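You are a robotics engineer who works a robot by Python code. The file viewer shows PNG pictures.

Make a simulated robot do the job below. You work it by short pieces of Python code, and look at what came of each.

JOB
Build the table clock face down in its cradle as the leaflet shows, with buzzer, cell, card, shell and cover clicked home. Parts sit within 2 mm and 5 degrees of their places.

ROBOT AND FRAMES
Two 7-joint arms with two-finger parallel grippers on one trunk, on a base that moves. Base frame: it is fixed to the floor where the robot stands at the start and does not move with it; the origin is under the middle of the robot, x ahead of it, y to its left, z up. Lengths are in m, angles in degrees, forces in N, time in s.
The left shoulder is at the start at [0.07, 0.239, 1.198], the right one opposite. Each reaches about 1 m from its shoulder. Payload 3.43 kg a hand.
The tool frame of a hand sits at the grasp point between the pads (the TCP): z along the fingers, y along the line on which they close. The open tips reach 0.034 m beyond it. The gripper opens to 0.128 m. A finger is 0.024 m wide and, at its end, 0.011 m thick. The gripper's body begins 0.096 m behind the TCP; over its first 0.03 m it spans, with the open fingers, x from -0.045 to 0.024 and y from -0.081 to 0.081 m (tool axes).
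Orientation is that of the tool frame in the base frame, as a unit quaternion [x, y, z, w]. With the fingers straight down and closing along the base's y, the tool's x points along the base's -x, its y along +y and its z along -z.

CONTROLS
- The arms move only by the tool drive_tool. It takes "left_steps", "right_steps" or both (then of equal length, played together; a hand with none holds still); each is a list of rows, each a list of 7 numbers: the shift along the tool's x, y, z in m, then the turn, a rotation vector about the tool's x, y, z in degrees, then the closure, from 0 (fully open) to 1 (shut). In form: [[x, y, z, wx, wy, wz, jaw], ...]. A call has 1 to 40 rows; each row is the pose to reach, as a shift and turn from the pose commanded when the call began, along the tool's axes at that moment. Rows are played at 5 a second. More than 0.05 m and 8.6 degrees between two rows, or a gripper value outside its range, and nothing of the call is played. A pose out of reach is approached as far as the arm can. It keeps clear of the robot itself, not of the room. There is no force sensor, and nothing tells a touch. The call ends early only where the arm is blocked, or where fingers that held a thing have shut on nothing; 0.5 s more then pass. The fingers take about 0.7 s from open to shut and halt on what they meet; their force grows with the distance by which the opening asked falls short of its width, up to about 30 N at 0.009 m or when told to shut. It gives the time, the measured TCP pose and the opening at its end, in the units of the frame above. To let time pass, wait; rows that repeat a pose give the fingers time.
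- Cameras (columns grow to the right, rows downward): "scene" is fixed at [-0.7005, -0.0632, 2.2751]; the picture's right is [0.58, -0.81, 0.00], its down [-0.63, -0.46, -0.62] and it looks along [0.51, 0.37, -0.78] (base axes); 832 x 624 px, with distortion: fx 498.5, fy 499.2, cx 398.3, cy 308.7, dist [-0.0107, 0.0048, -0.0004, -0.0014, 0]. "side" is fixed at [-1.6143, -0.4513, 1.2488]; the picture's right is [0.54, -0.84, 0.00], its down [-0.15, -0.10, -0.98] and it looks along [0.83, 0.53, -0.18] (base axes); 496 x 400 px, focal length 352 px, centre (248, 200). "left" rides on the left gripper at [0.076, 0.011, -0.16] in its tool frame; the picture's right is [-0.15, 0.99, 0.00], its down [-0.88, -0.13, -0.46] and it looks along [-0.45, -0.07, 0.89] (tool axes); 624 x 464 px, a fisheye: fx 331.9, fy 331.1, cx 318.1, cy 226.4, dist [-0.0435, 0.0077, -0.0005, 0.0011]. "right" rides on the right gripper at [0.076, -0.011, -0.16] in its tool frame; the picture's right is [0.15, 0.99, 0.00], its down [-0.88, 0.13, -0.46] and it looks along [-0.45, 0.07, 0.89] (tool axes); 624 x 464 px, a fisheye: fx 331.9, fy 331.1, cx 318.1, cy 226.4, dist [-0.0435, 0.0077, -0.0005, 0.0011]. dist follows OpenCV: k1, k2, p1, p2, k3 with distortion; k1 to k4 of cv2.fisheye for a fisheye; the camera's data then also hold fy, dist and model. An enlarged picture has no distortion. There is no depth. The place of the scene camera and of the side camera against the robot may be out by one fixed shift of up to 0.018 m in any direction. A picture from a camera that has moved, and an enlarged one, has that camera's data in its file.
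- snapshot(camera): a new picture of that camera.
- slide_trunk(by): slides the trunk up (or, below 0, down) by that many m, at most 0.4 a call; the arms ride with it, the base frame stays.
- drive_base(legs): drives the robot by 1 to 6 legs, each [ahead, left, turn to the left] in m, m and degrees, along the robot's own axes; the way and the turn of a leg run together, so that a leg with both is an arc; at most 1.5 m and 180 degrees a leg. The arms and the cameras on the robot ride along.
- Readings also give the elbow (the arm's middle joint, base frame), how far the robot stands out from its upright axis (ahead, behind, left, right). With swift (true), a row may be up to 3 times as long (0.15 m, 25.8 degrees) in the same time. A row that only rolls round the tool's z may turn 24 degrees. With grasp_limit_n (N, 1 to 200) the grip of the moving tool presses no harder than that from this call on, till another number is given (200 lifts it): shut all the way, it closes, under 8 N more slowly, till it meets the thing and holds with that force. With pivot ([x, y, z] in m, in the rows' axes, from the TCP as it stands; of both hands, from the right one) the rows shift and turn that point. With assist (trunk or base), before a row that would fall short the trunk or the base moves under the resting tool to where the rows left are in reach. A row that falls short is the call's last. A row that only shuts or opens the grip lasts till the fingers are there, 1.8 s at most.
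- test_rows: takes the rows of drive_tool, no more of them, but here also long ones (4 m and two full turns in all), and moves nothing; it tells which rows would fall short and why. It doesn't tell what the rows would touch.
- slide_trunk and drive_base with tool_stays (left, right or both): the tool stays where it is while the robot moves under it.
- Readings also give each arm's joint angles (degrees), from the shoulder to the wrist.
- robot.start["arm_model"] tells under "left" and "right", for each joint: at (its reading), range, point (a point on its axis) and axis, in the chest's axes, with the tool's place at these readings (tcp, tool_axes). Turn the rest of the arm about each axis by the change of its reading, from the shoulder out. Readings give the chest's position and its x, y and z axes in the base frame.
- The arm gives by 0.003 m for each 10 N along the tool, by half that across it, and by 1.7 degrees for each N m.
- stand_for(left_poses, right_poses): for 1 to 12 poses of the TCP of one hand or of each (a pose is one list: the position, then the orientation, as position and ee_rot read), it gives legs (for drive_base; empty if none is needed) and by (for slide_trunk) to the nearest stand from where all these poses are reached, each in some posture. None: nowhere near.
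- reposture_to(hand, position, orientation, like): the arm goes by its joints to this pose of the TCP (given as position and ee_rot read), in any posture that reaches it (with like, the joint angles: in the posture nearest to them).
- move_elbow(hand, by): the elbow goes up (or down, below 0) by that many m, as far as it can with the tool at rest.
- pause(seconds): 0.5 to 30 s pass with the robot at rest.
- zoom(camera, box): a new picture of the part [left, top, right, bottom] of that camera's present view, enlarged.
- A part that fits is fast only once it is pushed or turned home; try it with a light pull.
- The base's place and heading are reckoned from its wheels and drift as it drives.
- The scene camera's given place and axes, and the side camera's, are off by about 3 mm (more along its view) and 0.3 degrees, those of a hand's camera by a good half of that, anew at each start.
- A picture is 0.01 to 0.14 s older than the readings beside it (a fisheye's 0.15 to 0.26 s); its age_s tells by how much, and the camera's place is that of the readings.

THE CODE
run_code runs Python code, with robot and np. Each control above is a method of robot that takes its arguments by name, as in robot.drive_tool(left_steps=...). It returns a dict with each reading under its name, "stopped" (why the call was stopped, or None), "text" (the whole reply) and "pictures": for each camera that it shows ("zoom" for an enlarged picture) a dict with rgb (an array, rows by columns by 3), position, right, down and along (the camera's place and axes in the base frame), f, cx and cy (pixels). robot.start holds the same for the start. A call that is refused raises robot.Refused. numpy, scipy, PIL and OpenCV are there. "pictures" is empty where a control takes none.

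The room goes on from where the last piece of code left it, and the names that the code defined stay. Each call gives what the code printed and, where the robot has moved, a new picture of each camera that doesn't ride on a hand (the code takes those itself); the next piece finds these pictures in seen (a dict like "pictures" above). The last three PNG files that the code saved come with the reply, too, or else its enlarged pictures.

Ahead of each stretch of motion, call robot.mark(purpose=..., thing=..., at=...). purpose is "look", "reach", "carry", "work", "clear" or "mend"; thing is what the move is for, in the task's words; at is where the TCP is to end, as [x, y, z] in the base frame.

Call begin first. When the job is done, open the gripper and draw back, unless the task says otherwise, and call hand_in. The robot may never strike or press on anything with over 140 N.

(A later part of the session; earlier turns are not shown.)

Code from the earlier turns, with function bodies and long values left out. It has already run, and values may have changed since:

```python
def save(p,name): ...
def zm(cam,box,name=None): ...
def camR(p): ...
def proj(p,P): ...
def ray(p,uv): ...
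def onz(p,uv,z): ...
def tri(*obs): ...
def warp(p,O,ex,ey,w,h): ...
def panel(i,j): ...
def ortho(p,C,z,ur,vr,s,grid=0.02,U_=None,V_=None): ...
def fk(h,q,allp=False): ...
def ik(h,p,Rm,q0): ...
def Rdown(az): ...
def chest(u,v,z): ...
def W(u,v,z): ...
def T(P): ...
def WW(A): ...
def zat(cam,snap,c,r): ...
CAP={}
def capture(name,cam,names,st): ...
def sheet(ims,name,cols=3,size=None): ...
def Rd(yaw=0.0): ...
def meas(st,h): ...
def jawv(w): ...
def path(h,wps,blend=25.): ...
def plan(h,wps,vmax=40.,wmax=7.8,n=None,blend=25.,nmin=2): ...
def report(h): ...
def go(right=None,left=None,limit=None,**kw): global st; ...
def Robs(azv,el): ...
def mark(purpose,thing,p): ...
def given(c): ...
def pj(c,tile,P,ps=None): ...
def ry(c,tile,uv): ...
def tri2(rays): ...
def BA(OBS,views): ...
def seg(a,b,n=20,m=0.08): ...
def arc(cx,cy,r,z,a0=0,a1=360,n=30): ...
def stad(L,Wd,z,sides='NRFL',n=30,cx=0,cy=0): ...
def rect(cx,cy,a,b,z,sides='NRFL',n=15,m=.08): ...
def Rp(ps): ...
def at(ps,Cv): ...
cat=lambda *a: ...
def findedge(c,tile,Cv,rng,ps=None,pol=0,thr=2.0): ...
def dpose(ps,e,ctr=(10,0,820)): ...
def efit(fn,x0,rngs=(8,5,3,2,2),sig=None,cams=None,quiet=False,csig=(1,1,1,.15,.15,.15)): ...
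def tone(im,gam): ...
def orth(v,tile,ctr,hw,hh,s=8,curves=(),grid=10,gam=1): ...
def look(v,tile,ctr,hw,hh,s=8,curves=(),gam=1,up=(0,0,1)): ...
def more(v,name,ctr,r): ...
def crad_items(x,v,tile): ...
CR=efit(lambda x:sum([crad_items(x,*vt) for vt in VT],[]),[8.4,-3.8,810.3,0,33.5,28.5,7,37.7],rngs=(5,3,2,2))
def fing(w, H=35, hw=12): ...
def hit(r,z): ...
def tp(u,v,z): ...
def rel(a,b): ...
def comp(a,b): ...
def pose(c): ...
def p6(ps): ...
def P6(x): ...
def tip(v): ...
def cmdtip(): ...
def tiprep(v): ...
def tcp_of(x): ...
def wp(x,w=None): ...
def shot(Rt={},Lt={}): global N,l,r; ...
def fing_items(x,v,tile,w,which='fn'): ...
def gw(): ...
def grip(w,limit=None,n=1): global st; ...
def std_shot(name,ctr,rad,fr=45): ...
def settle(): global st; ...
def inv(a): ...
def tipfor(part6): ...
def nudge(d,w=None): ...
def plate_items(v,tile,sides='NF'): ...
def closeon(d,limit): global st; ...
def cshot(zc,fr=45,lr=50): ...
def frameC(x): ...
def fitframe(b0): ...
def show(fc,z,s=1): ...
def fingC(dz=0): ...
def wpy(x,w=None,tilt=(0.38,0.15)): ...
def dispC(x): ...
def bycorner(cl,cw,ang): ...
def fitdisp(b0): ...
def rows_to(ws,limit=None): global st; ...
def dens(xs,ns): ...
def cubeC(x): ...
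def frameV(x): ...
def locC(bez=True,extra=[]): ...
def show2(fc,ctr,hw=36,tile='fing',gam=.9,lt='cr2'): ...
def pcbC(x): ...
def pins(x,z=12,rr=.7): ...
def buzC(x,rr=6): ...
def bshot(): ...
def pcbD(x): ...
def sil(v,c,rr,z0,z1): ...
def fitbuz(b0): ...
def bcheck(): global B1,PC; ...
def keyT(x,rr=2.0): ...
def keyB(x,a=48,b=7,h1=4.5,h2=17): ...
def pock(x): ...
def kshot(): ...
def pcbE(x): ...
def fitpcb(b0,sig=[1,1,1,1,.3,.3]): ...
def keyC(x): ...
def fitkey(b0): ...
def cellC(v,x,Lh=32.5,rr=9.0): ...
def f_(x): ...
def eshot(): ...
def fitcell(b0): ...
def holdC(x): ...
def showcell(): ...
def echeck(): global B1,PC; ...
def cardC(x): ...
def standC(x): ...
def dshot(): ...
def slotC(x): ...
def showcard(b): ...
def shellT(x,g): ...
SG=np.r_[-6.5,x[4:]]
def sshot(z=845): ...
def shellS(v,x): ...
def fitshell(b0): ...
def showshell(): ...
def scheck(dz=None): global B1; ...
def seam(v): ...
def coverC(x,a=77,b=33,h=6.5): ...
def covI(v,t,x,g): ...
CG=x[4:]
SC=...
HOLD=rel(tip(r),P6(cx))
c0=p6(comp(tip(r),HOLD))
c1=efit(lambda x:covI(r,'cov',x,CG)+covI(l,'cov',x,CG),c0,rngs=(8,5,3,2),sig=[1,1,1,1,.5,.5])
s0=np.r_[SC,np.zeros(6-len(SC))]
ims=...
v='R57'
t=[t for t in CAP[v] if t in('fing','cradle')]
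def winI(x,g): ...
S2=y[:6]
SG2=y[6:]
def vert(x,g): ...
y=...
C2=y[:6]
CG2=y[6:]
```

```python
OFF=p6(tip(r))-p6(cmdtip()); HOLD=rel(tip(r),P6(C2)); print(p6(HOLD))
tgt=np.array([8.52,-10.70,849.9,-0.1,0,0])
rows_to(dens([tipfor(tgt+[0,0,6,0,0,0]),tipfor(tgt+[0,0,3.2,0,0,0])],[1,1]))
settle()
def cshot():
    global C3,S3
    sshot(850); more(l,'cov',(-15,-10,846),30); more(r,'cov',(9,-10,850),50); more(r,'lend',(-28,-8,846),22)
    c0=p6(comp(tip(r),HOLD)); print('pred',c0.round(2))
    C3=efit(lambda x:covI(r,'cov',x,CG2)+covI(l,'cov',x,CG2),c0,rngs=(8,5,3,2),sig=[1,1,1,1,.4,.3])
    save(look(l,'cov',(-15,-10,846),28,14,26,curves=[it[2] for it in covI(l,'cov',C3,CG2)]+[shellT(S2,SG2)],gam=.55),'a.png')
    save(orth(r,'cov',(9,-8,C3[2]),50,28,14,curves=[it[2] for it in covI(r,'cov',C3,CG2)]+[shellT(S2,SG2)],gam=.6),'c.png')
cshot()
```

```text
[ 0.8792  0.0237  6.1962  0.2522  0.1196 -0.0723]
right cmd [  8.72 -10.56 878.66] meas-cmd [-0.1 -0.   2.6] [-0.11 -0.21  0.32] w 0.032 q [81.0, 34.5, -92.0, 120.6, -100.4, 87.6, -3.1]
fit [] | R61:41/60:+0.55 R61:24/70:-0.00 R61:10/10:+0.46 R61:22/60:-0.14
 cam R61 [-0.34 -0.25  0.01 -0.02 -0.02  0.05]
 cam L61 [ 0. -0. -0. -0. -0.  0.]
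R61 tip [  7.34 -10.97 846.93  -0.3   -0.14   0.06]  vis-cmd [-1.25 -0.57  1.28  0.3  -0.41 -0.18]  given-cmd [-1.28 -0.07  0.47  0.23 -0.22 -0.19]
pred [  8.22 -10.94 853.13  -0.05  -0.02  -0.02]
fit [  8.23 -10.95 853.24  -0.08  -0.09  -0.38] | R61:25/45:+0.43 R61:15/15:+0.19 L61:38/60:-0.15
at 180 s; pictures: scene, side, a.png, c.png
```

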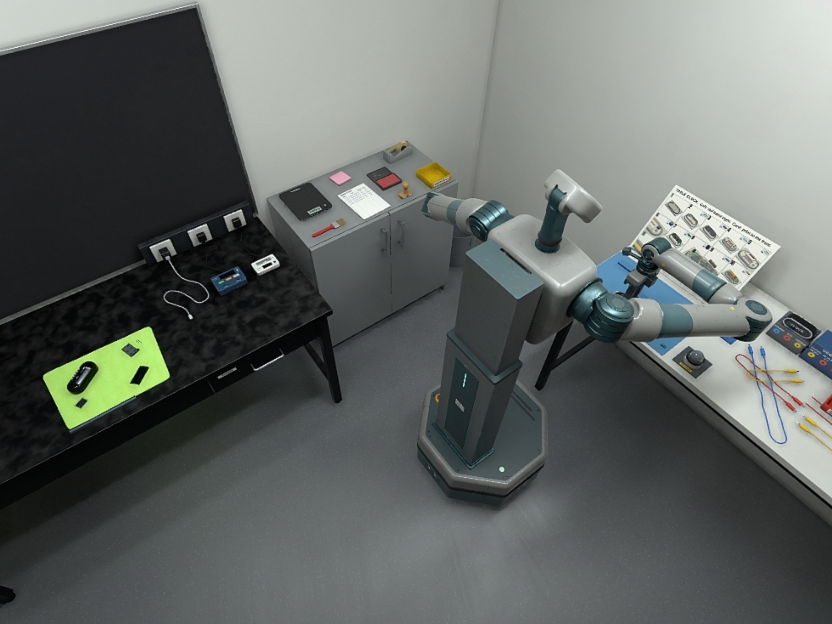

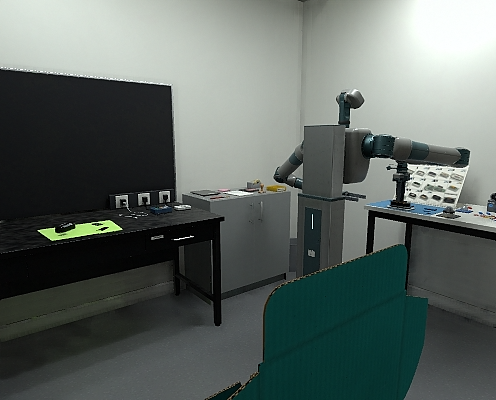

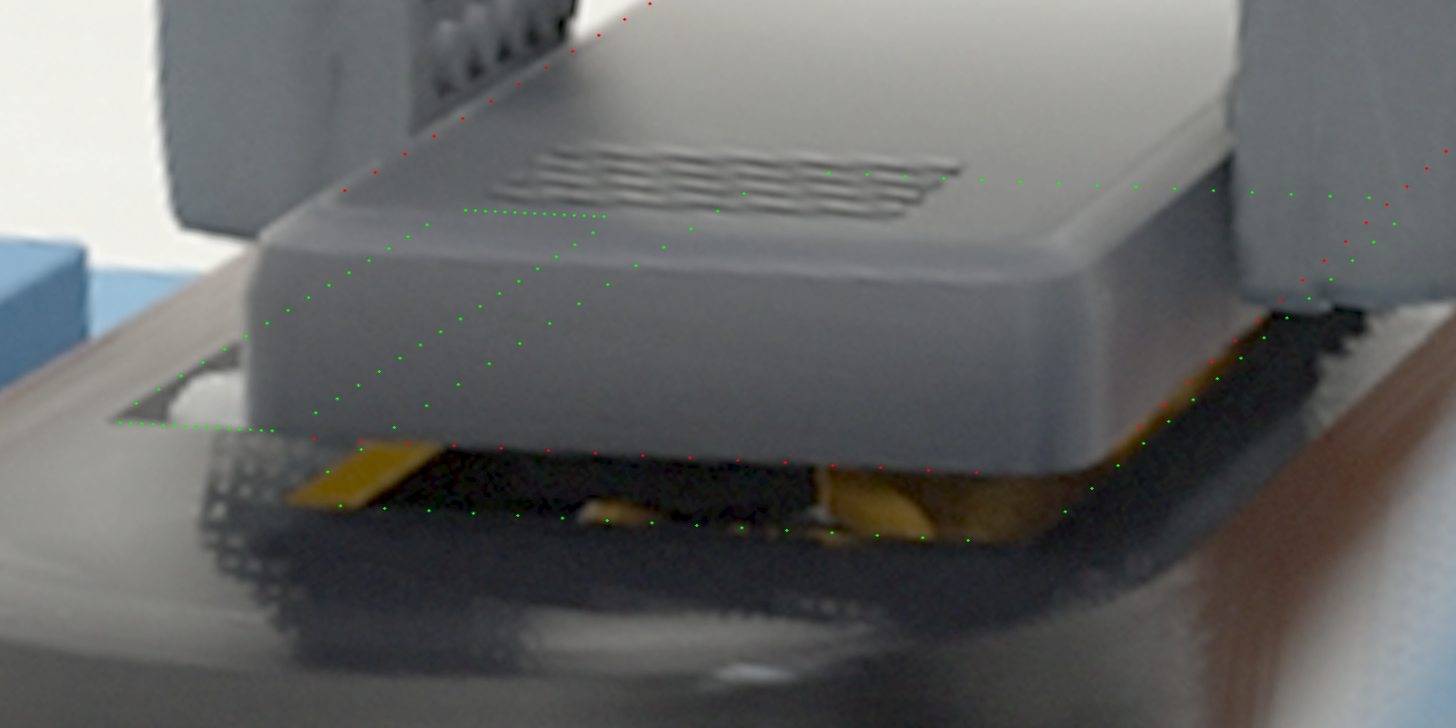

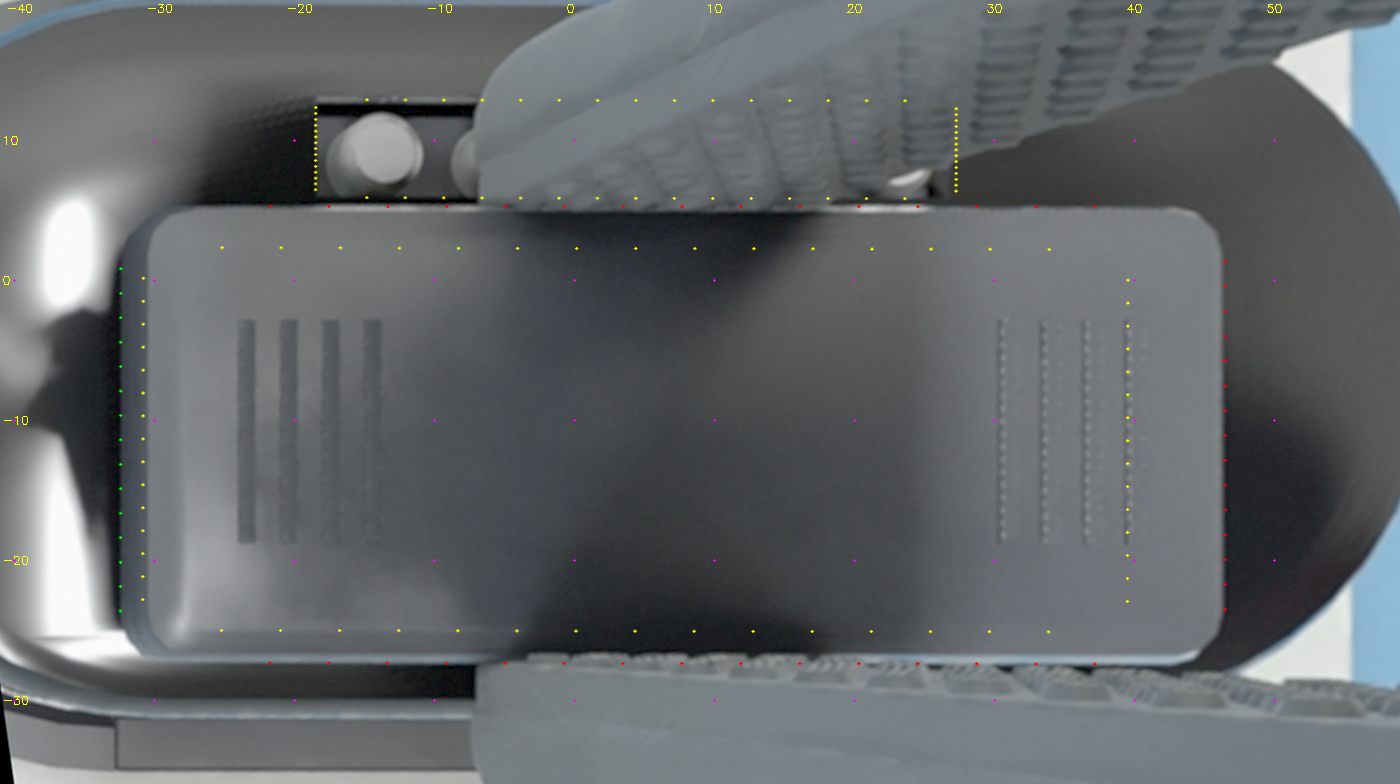

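```python
OFF=p6(tip(r))-p6(cmdtip())
rows_to(dens([tipfor(tgt+[0.05,0.05,2.7,0,0,0]),tipfor(tgt+[0,0,-0.8,0,0,0])],[1,3]))
settle(); cshot()
```

```text
right cmd [  9.03 -10.33 874.63] meas-cmd [-0.6 -0.6  3. ] [ 0.   -0.05  0.27] w 0.032 q [80.6, 34.6, -92.1, 120.5, -100.9, 87.3, -3.4]
fit [] | R62:47/60:+0.34 R62:26/70:+0.16 R62:9/10:+0.80 R62:37/60:-0.33
 cam R62 [-0.16  0.1   0.76  0.04 -0.04  0.08]
 cam L62 [ 0.03 -0.1  -0.01 -0.    0.   -0.01]
R62 tip [  7.59 -10.37 843.72  -0.27  -0.07   0.03]  vis-cmd [-1.3  -0.21  2.1   0.38 -0.36 -0.22]  given-cmd [-1.33  1.11  2.01  0.06 -0.12  0.03]
pred [  8.47 -10.35 849.92  -0.02   0.04  -0.04]
fit [  8.44 -10.34 850.07  -0.05  -0.02  -0.08] | R62:35/45:+0.29 R62:13/15:+0.47 L62:32/60:-0.16
at 181 s; pictures: scene, side, a.png, c.png
```

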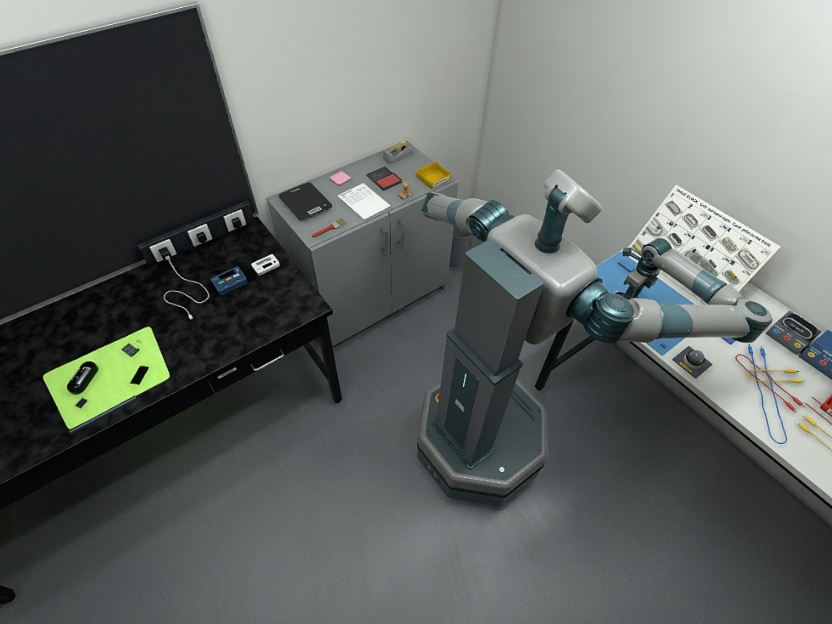

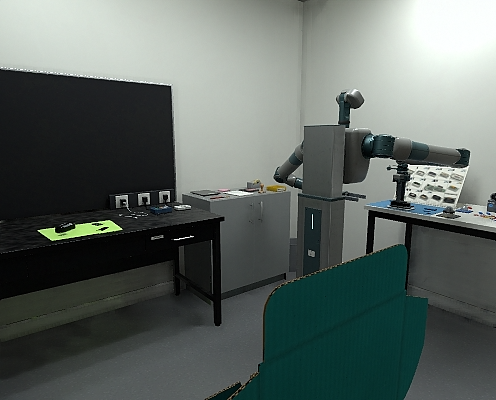

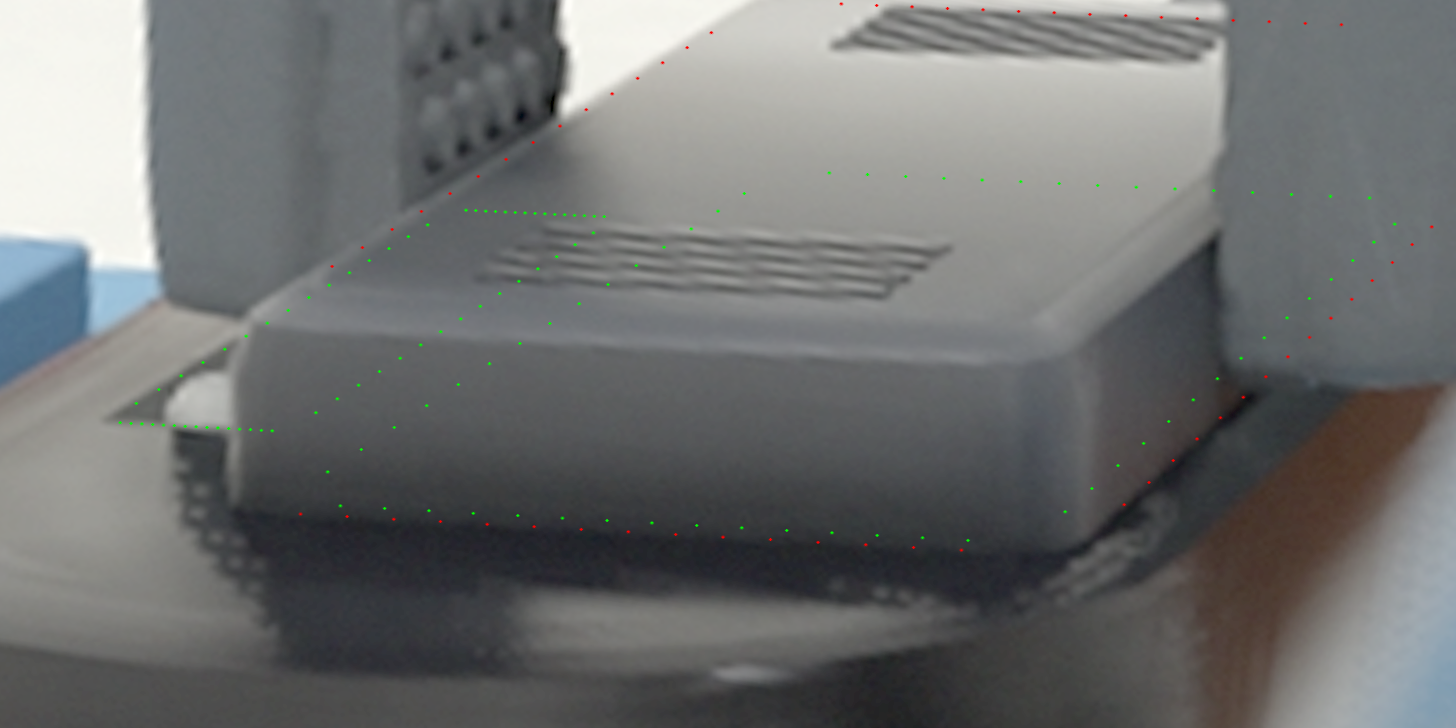

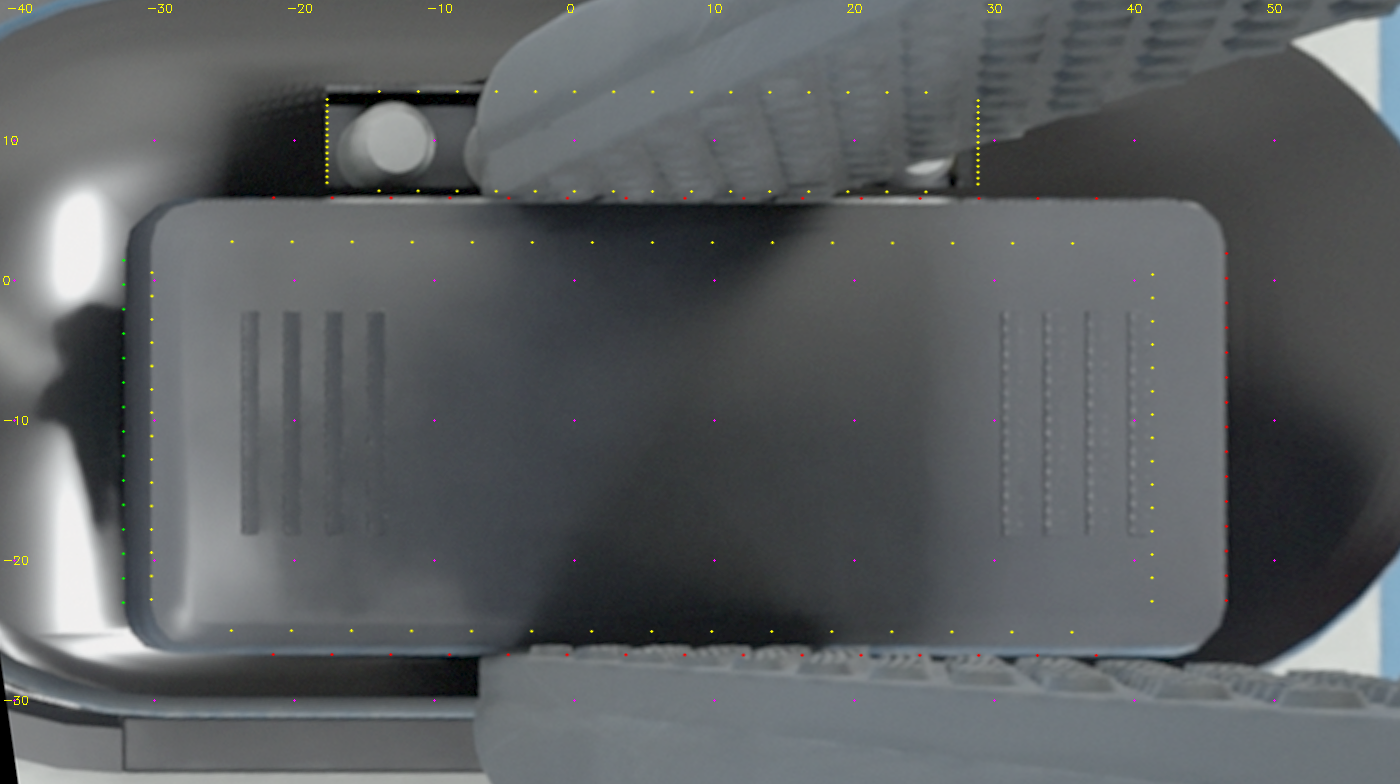

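```python
mark('work','cover',tp(*tipfor(tgt)[:3]))
rows_to([nudge([0,-0.15*k*1.45-0.1,-1.45*k]) for k in (1,2,3)])
settle(); cshot()
save(seam(l),'b.png')
```

```text
right cmd [  9.03 -11.08 870.28] meas-cmd [-0.6  0.   7. ] [ 0.05  0.21 -0.05] w 0.032 q [80.5, 34.7, -92.1, 120.5, -101.0, 87.1, -3.2]
fit [] | R63:5/60:+1.08 R63:22/69:-0.16 R63:10/11:-0.35 R63:24/60:+0.21
 cam R63 [ 0.1   0.79  0.17  0.04 -0.01 -0.07]
 cam L63 [ 0.01 -0.02 -0.02 -0.    0.   -0.  ]
R63 tip [  7.79 -10.67 838.75  -0.42  -0.08   0.06]  vis-cmd [-1.09  0.25  1.47  0.23 -0.37 -0.2 ]  given-cmd [-1.39 -0.22  6.5   0.1   0.05  0.11]
pred [  8.68 -10.64 844.95  -0.17   0.04  -0.01]
fit [  8.8  -10.66 844.66  -0.25   0.07  -0.13] | R63:36/45:-0.01 R63:14/15:+0.06 L63:11/60:-0.38
at 182 s; pictures: scene, side, a.png, c.png, b.png
```

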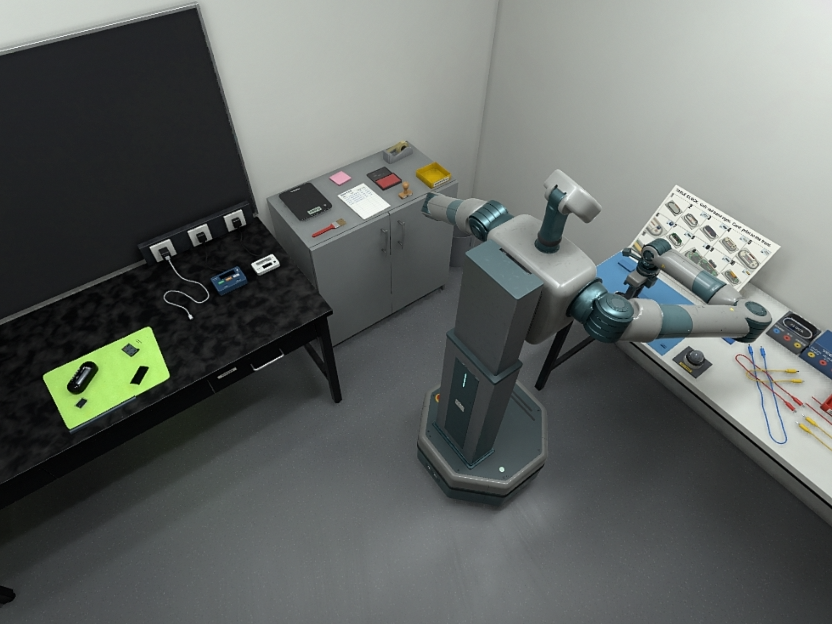

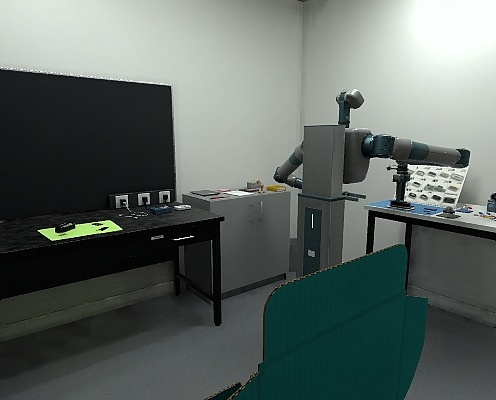

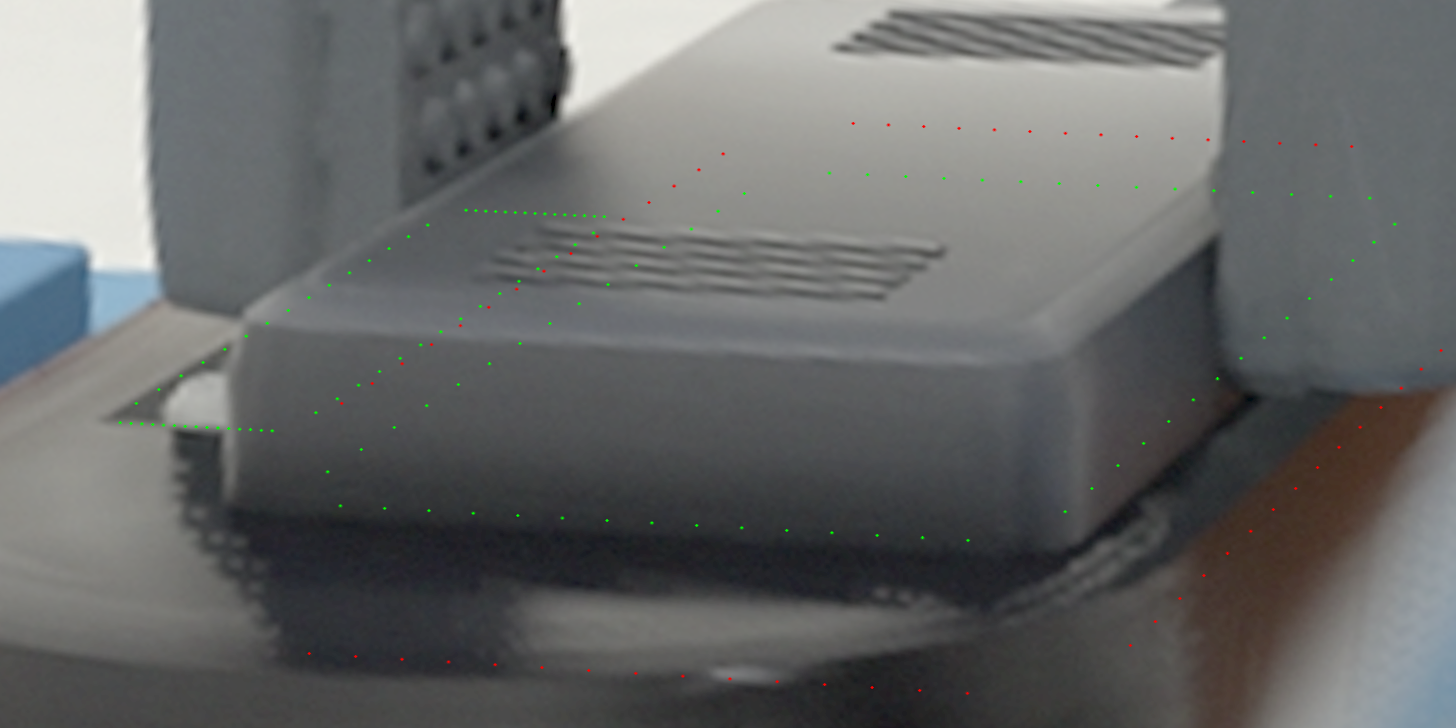

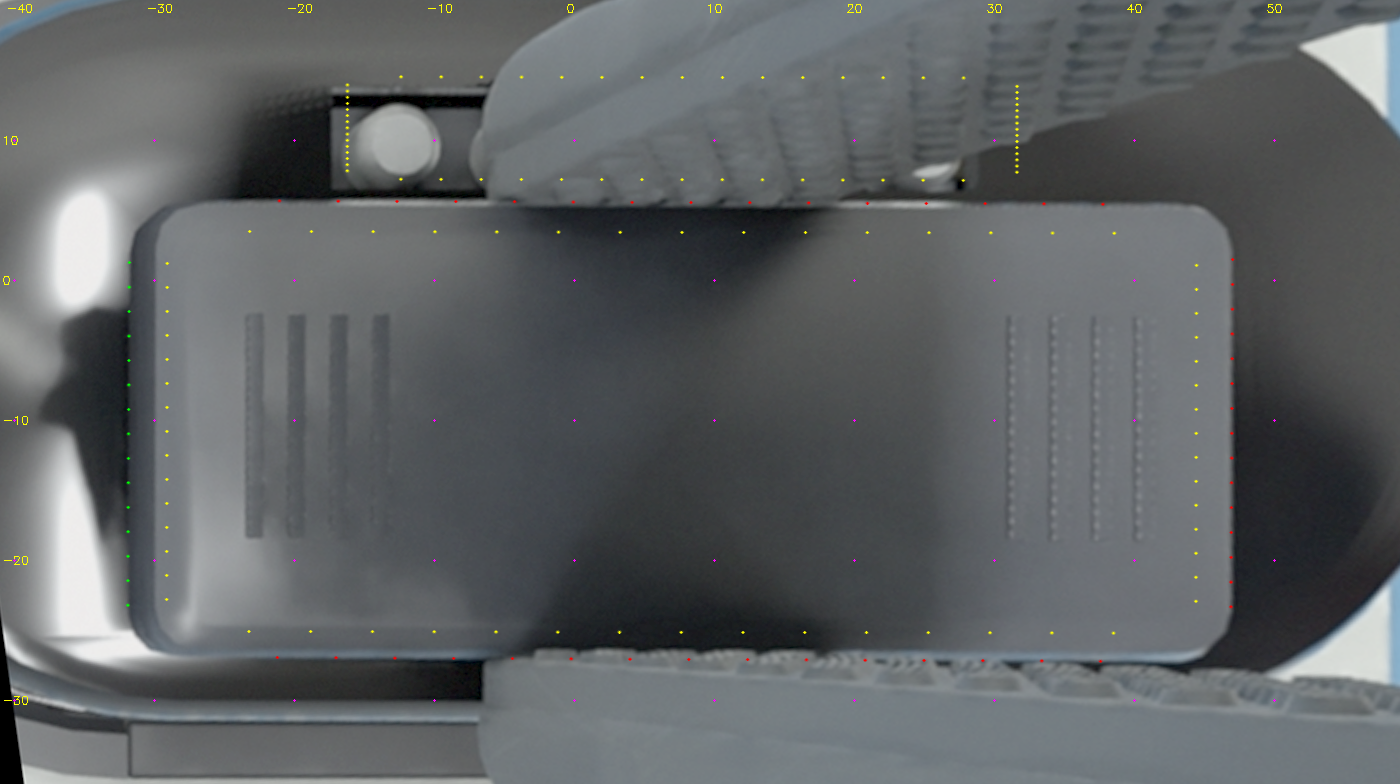

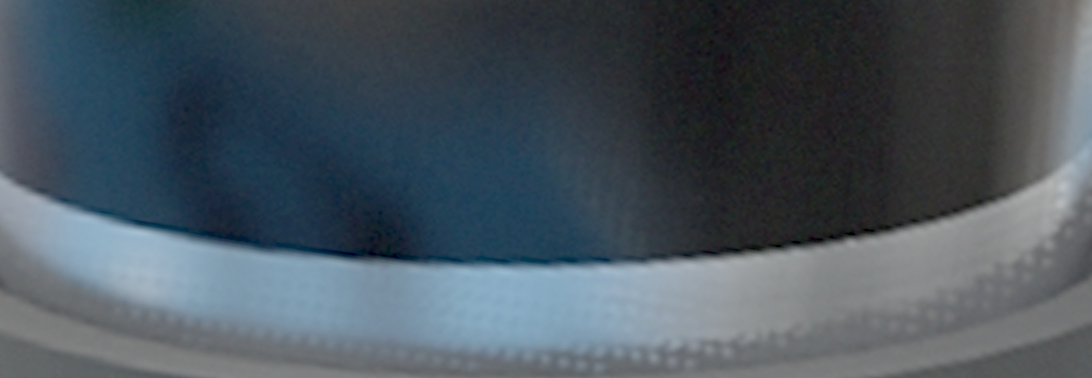

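```python
lp=l
mark('work','cover',tp(*(tipfor(tgt)[:3]+[0,0,2])))
rows_to(dens([tipfor(tgt+[0,0,0,0,0,0]),tipfor(tgt+[0,0,1.8,0,0,0])],[2,1]))
settle(); cshot()
sheet([look(v,'cr2',(-30,-8,832),36,26,10.5,gam=.55) for v in (lp,l)],'b.png',2)
```

```text
right cmd [  9.03 -10.33 877.23] meas-cmd [-1.8 -1.4  2.5] [-0.09  0.02  0.02] w 0.032 q [80.7, 34.7, -91.9, 120.6, -100.6, 87.4, -3.1]
fit [] | R64:48/60:-0.01 R64:27/70:+0.12 R64:9/10:+0.54 R64:29/60:-0.56
 cam R64 [-0.01  0.26 -0.41  0.01  0.05 -0.01]
 cam L64 [-0.01  0.14  0.08  0.   -0.01  0.01]
R64 tip [  7.45 -10.46 845.03  -0.37  -0.11   0.12]  vis-cmd [-1.43 -0.3   0.8   0.28 -0.4  -0.13]  given-cmd [-2.26  0.34  0.4   0.07 -0.21  0.1 ]
pred [  8.35 -10.43 851.23  -0.11   0.01   0.05]
fit [  8.18 -10.44 851.4   -0.12   0.07  -0.09] | R64:34/45:+0.17 R64:1/15:+1.36 L64:34/60:-0.23
at 184 s; pictures: scene, side, a.png, c.png, b.png
```

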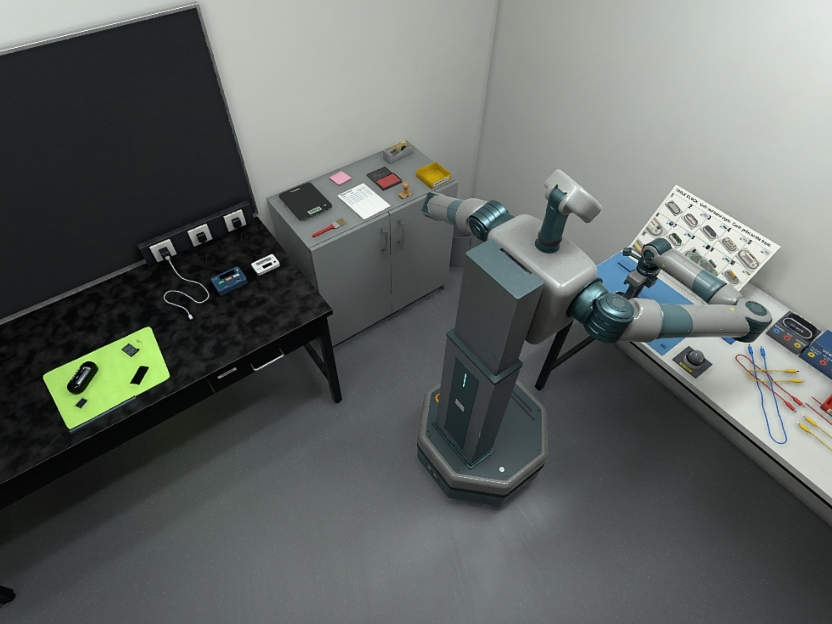

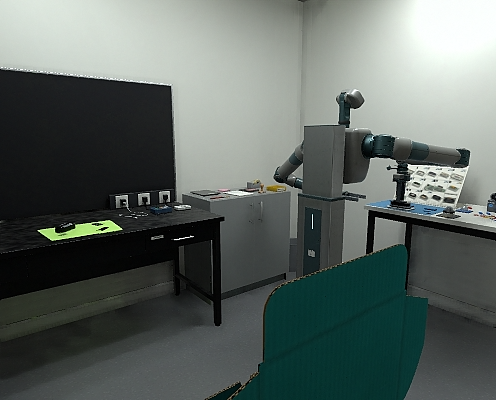

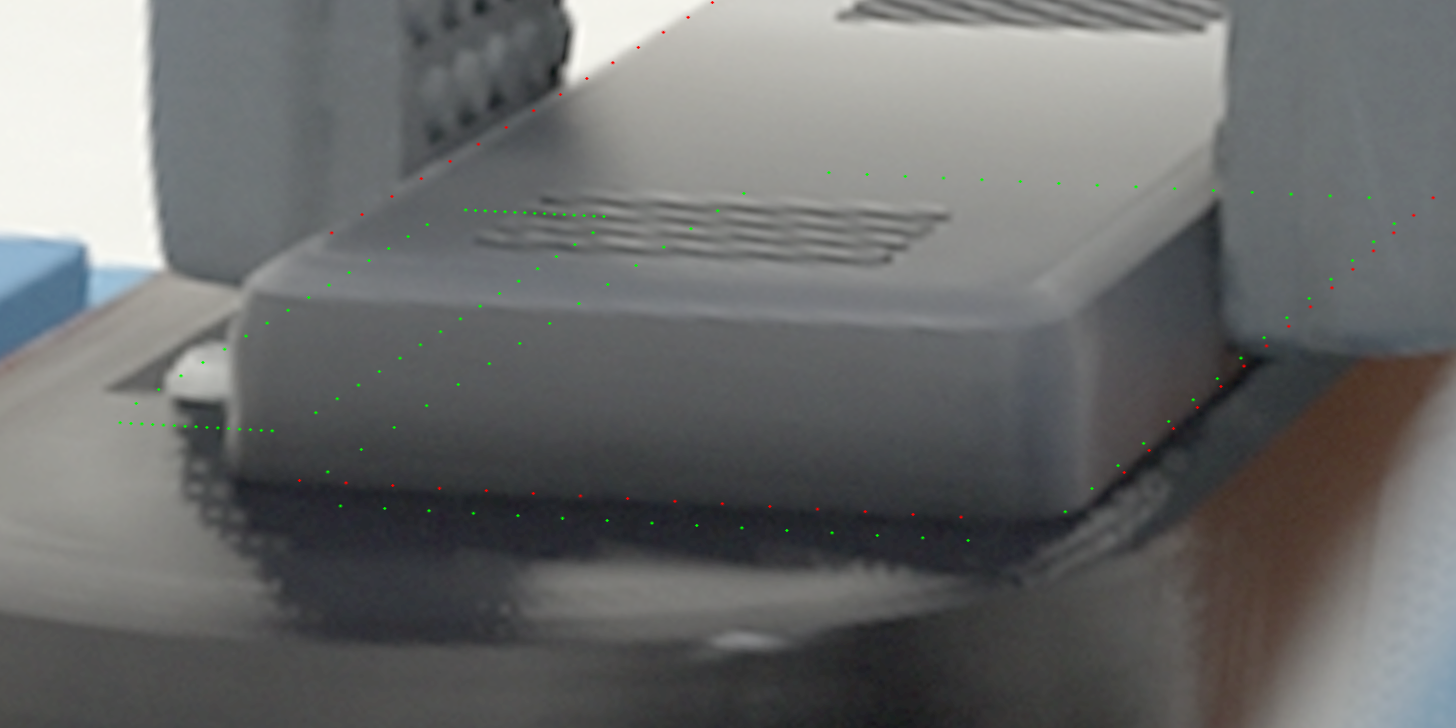

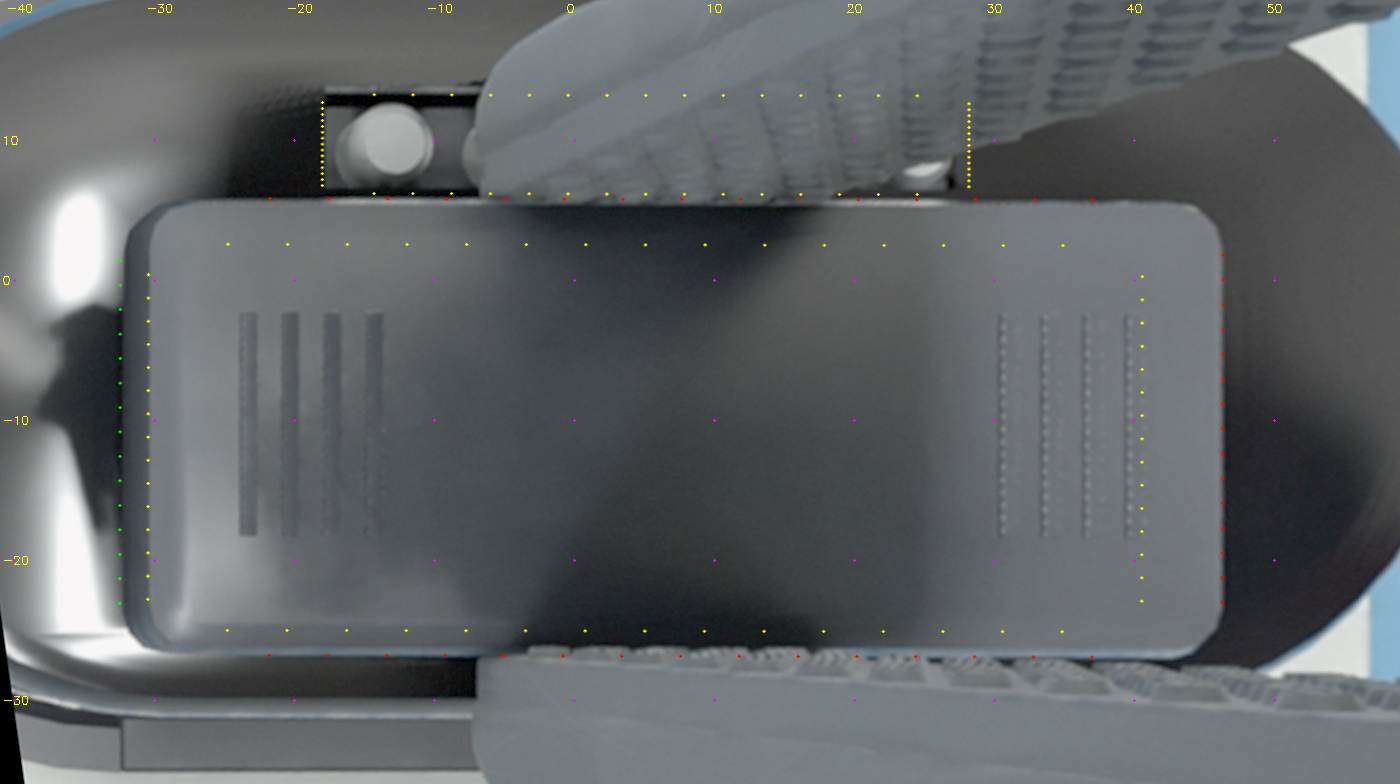

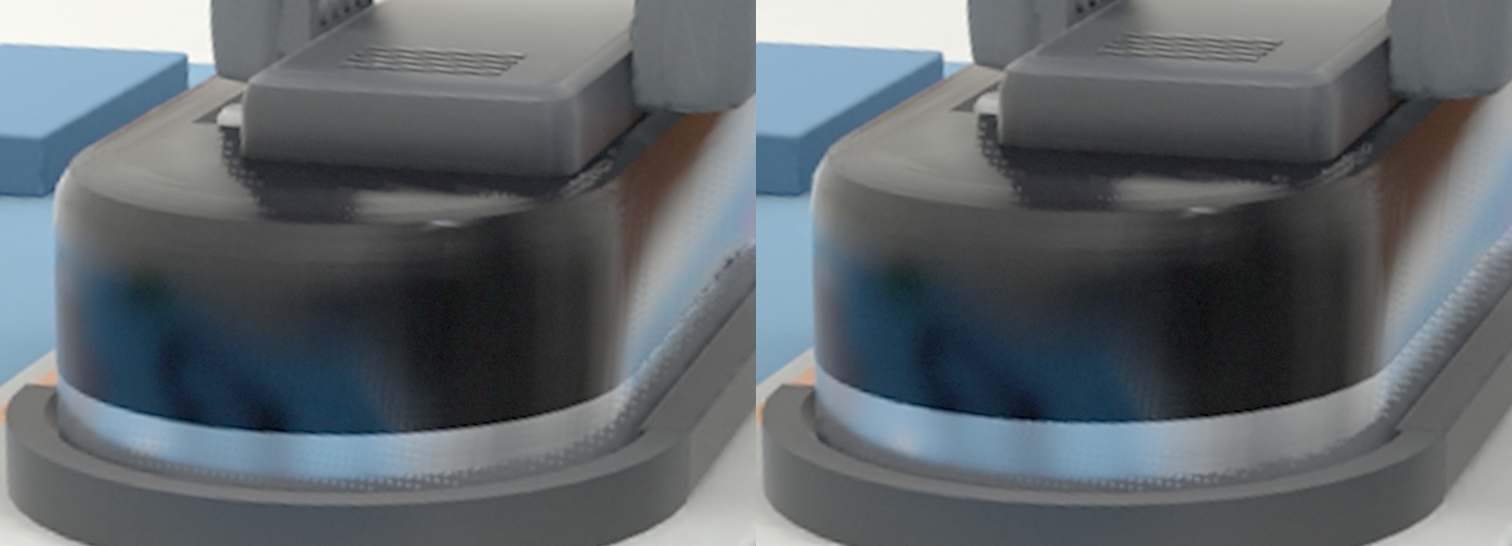

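```python
mark('carry','clock',tp(*tipfor(tgt)[:3]))
rows_to([nudge([0.15,-0.2,-2.2])])
end=np.array([12,-12,960,0,0,0.])
mark('clear','cover',tp(*end[:3]))
grip(44)
go(right=[nudge([0,0,25],50),wp(end,100)])
settle()
shot({'cradle':((8,-2,830),90),'cov':((9,-8,848),55)},{'cr2':((8,-2,832),50),'near':((-45,-10,826),30),'cov':((-15,-10,846),30)}); locC()
C3=efit(lambda x:covI(r,'cov',x,CG2)+covI(l,'cov',x,CG2),tgt,rngs=(5,3,2),sig=[1,1,1,1,.4,.3])
S3=efit(lambda x:[(r,'cov',at(x,rect(0,SG2[3],SG2[4],SG2[5],0))),(l,'cov',at(x,rect(0,SG2[3],SG2[4],SG2[5],0,'L'))),(l,'cr2',shellS(l,x))],S2,rngs=(5,3,2),sig=[1,1,1,1,.1,.1])
print('cover rel shell',p6(rel(P6(S3),P6(C3))))
save(look(l,'cr2',(0,-6,832),52,32,13,gam=.6),'a.png')
save(orth(r,'cradle',(9,-4,842.55),85,52,8,curves=[it[2] for it in covI(r,'cov',C3,CG2)],gam=.6,grid=0),'b.png')
s1=robot.snapshot(camera='right')['pictures']['right']['rgb']; s2=robot.snapshot(camera='left')['pictures']['left']['rgb']
sheet([s1,s2],'c.png',2)
```

```text
right cmd [  9.18 -10.53 875.03] meas-cmd [-2.2 -0.8  3.3] [-0.02  0.12  0.02] w 0.032 q [80.5, 34.7, -92.0, 120.5, -100.9, 87.2, -3.3]
grip 0.044 None 185.7
right cmd [ 13.36 -11.67 991.72] meas-cmd [ 0.4 -1.   1.5] [-0.05  0.12 -0.24] w 0.1 q [90.9, 35.5, -85.5, 122.5, -87.3, 93.4, -2.4]
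t 187.4 rows 6
fit [] | R65:60/60:+0.23 R65:22/38:+0.26 R65:0/38:-1.58 R65:51/60:-0.49
 cam R65 [ 0.39  0.7  -0.74  0.06  0.05 -0.25]
 cam L65 [ 0.   -0.04 -0.01 -0.    0.   -0.  ]
R65 tip [ 12.26 -11.45 959.2   -0.25   0.06   0.05]  vis-cmd [-0.99 -0.01  0.48  0.04 -0.35 -0.13]  given-cmd [-0.51 -0.4  -0.58 -0.06 -0.09  0.05]
fit [  8.27 -10.5  850.08  -0.26   0.03   0.02] | R65:41/45:-0.03 R65:2/15:-0.97 L65:38/60:-0.02
fit [  8.58  -4.2  842.62  -0.38   0.01   0.05] | R65:41/60:+0.53 L65:10/15:+0.14 L65:10/10:+0.04
cover rel shell [-0.2724 -6.3083  7.4676  0.1169  0.0283 -0.0324]
at 188 s; pictures: scene, side, a.png, b.png, c.png
```

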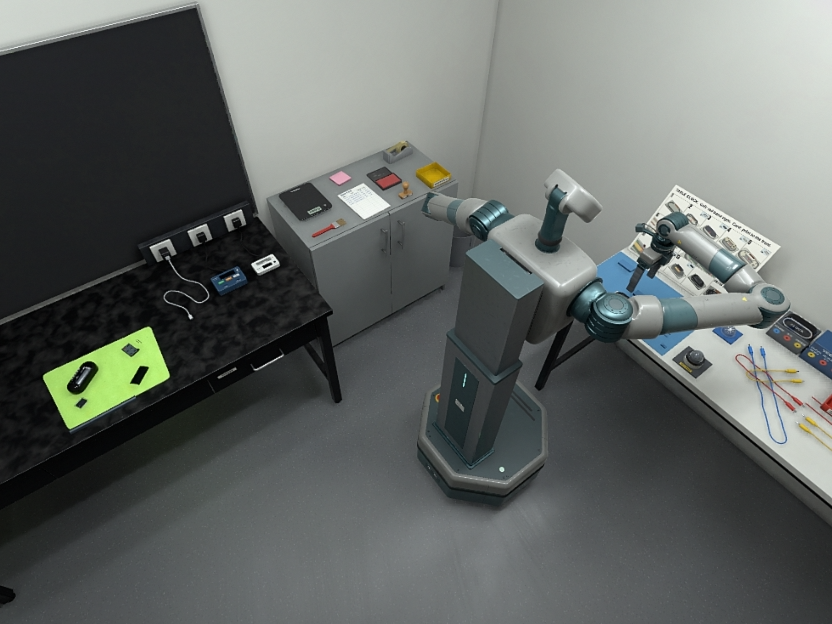

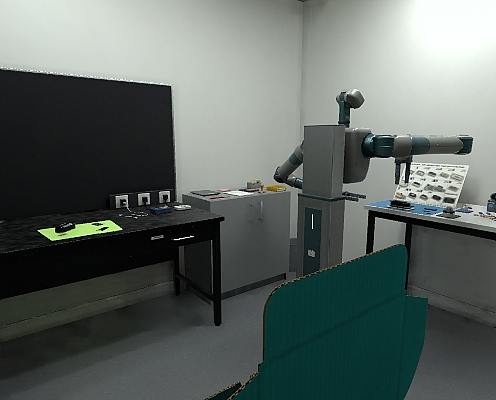

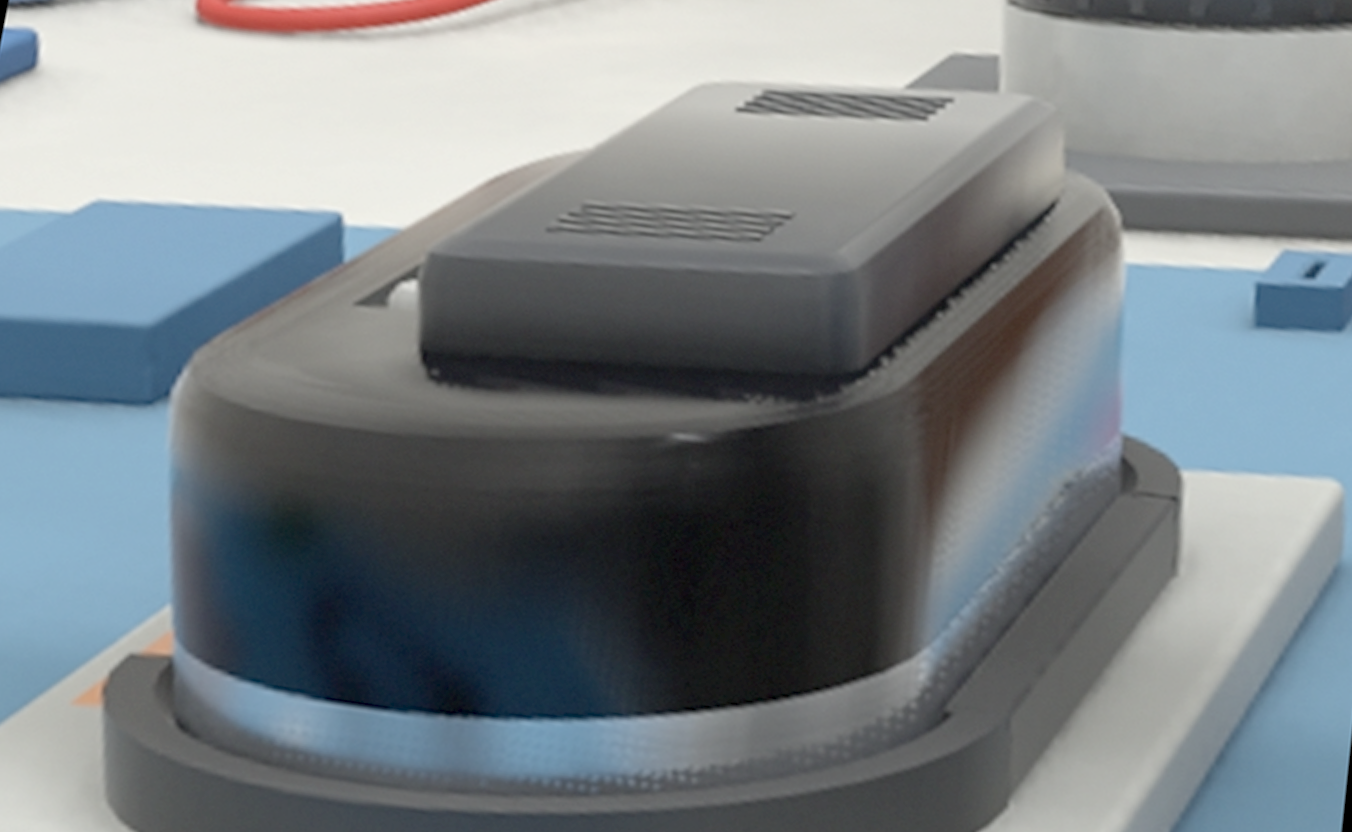

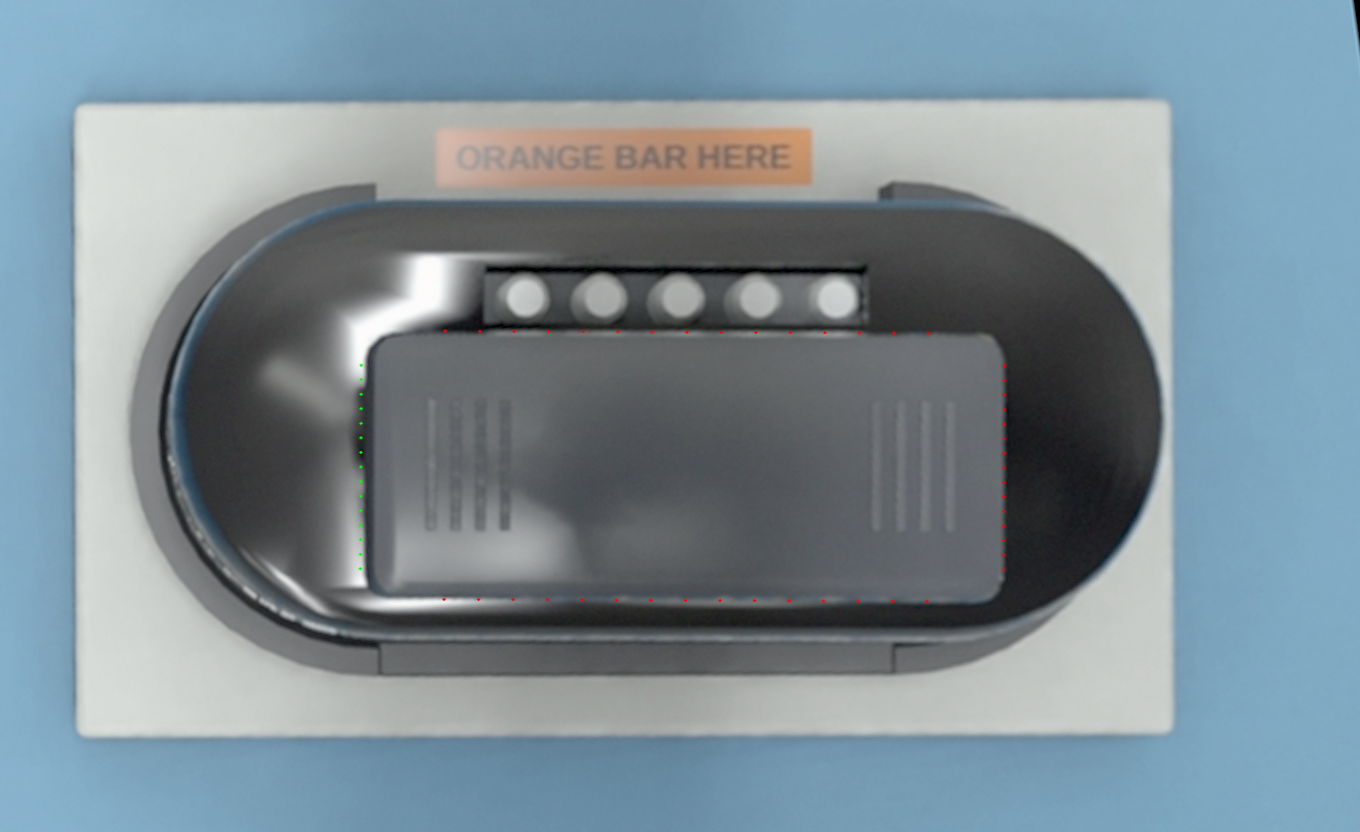

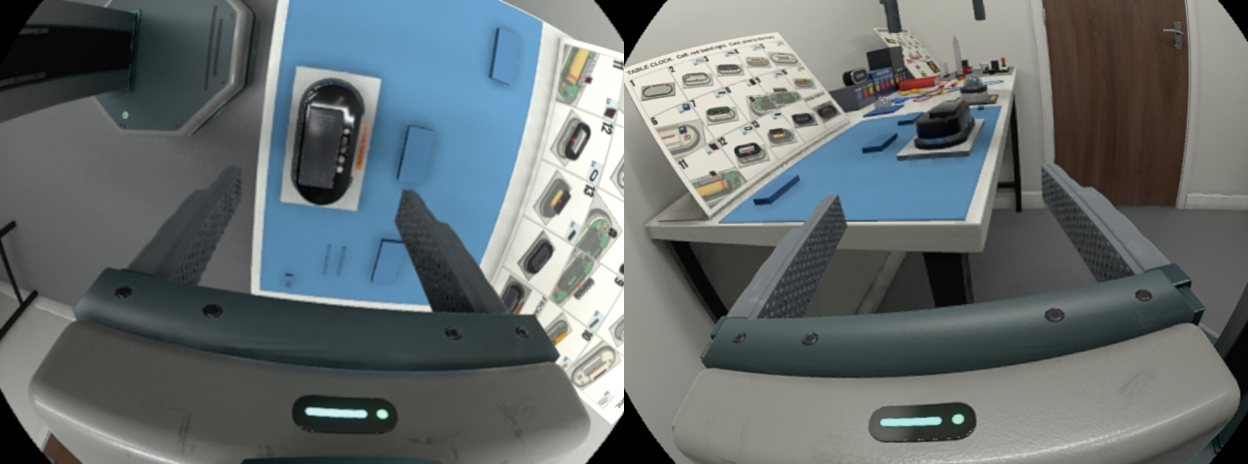

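Request:
hand_in()

```text
Handed in.
```

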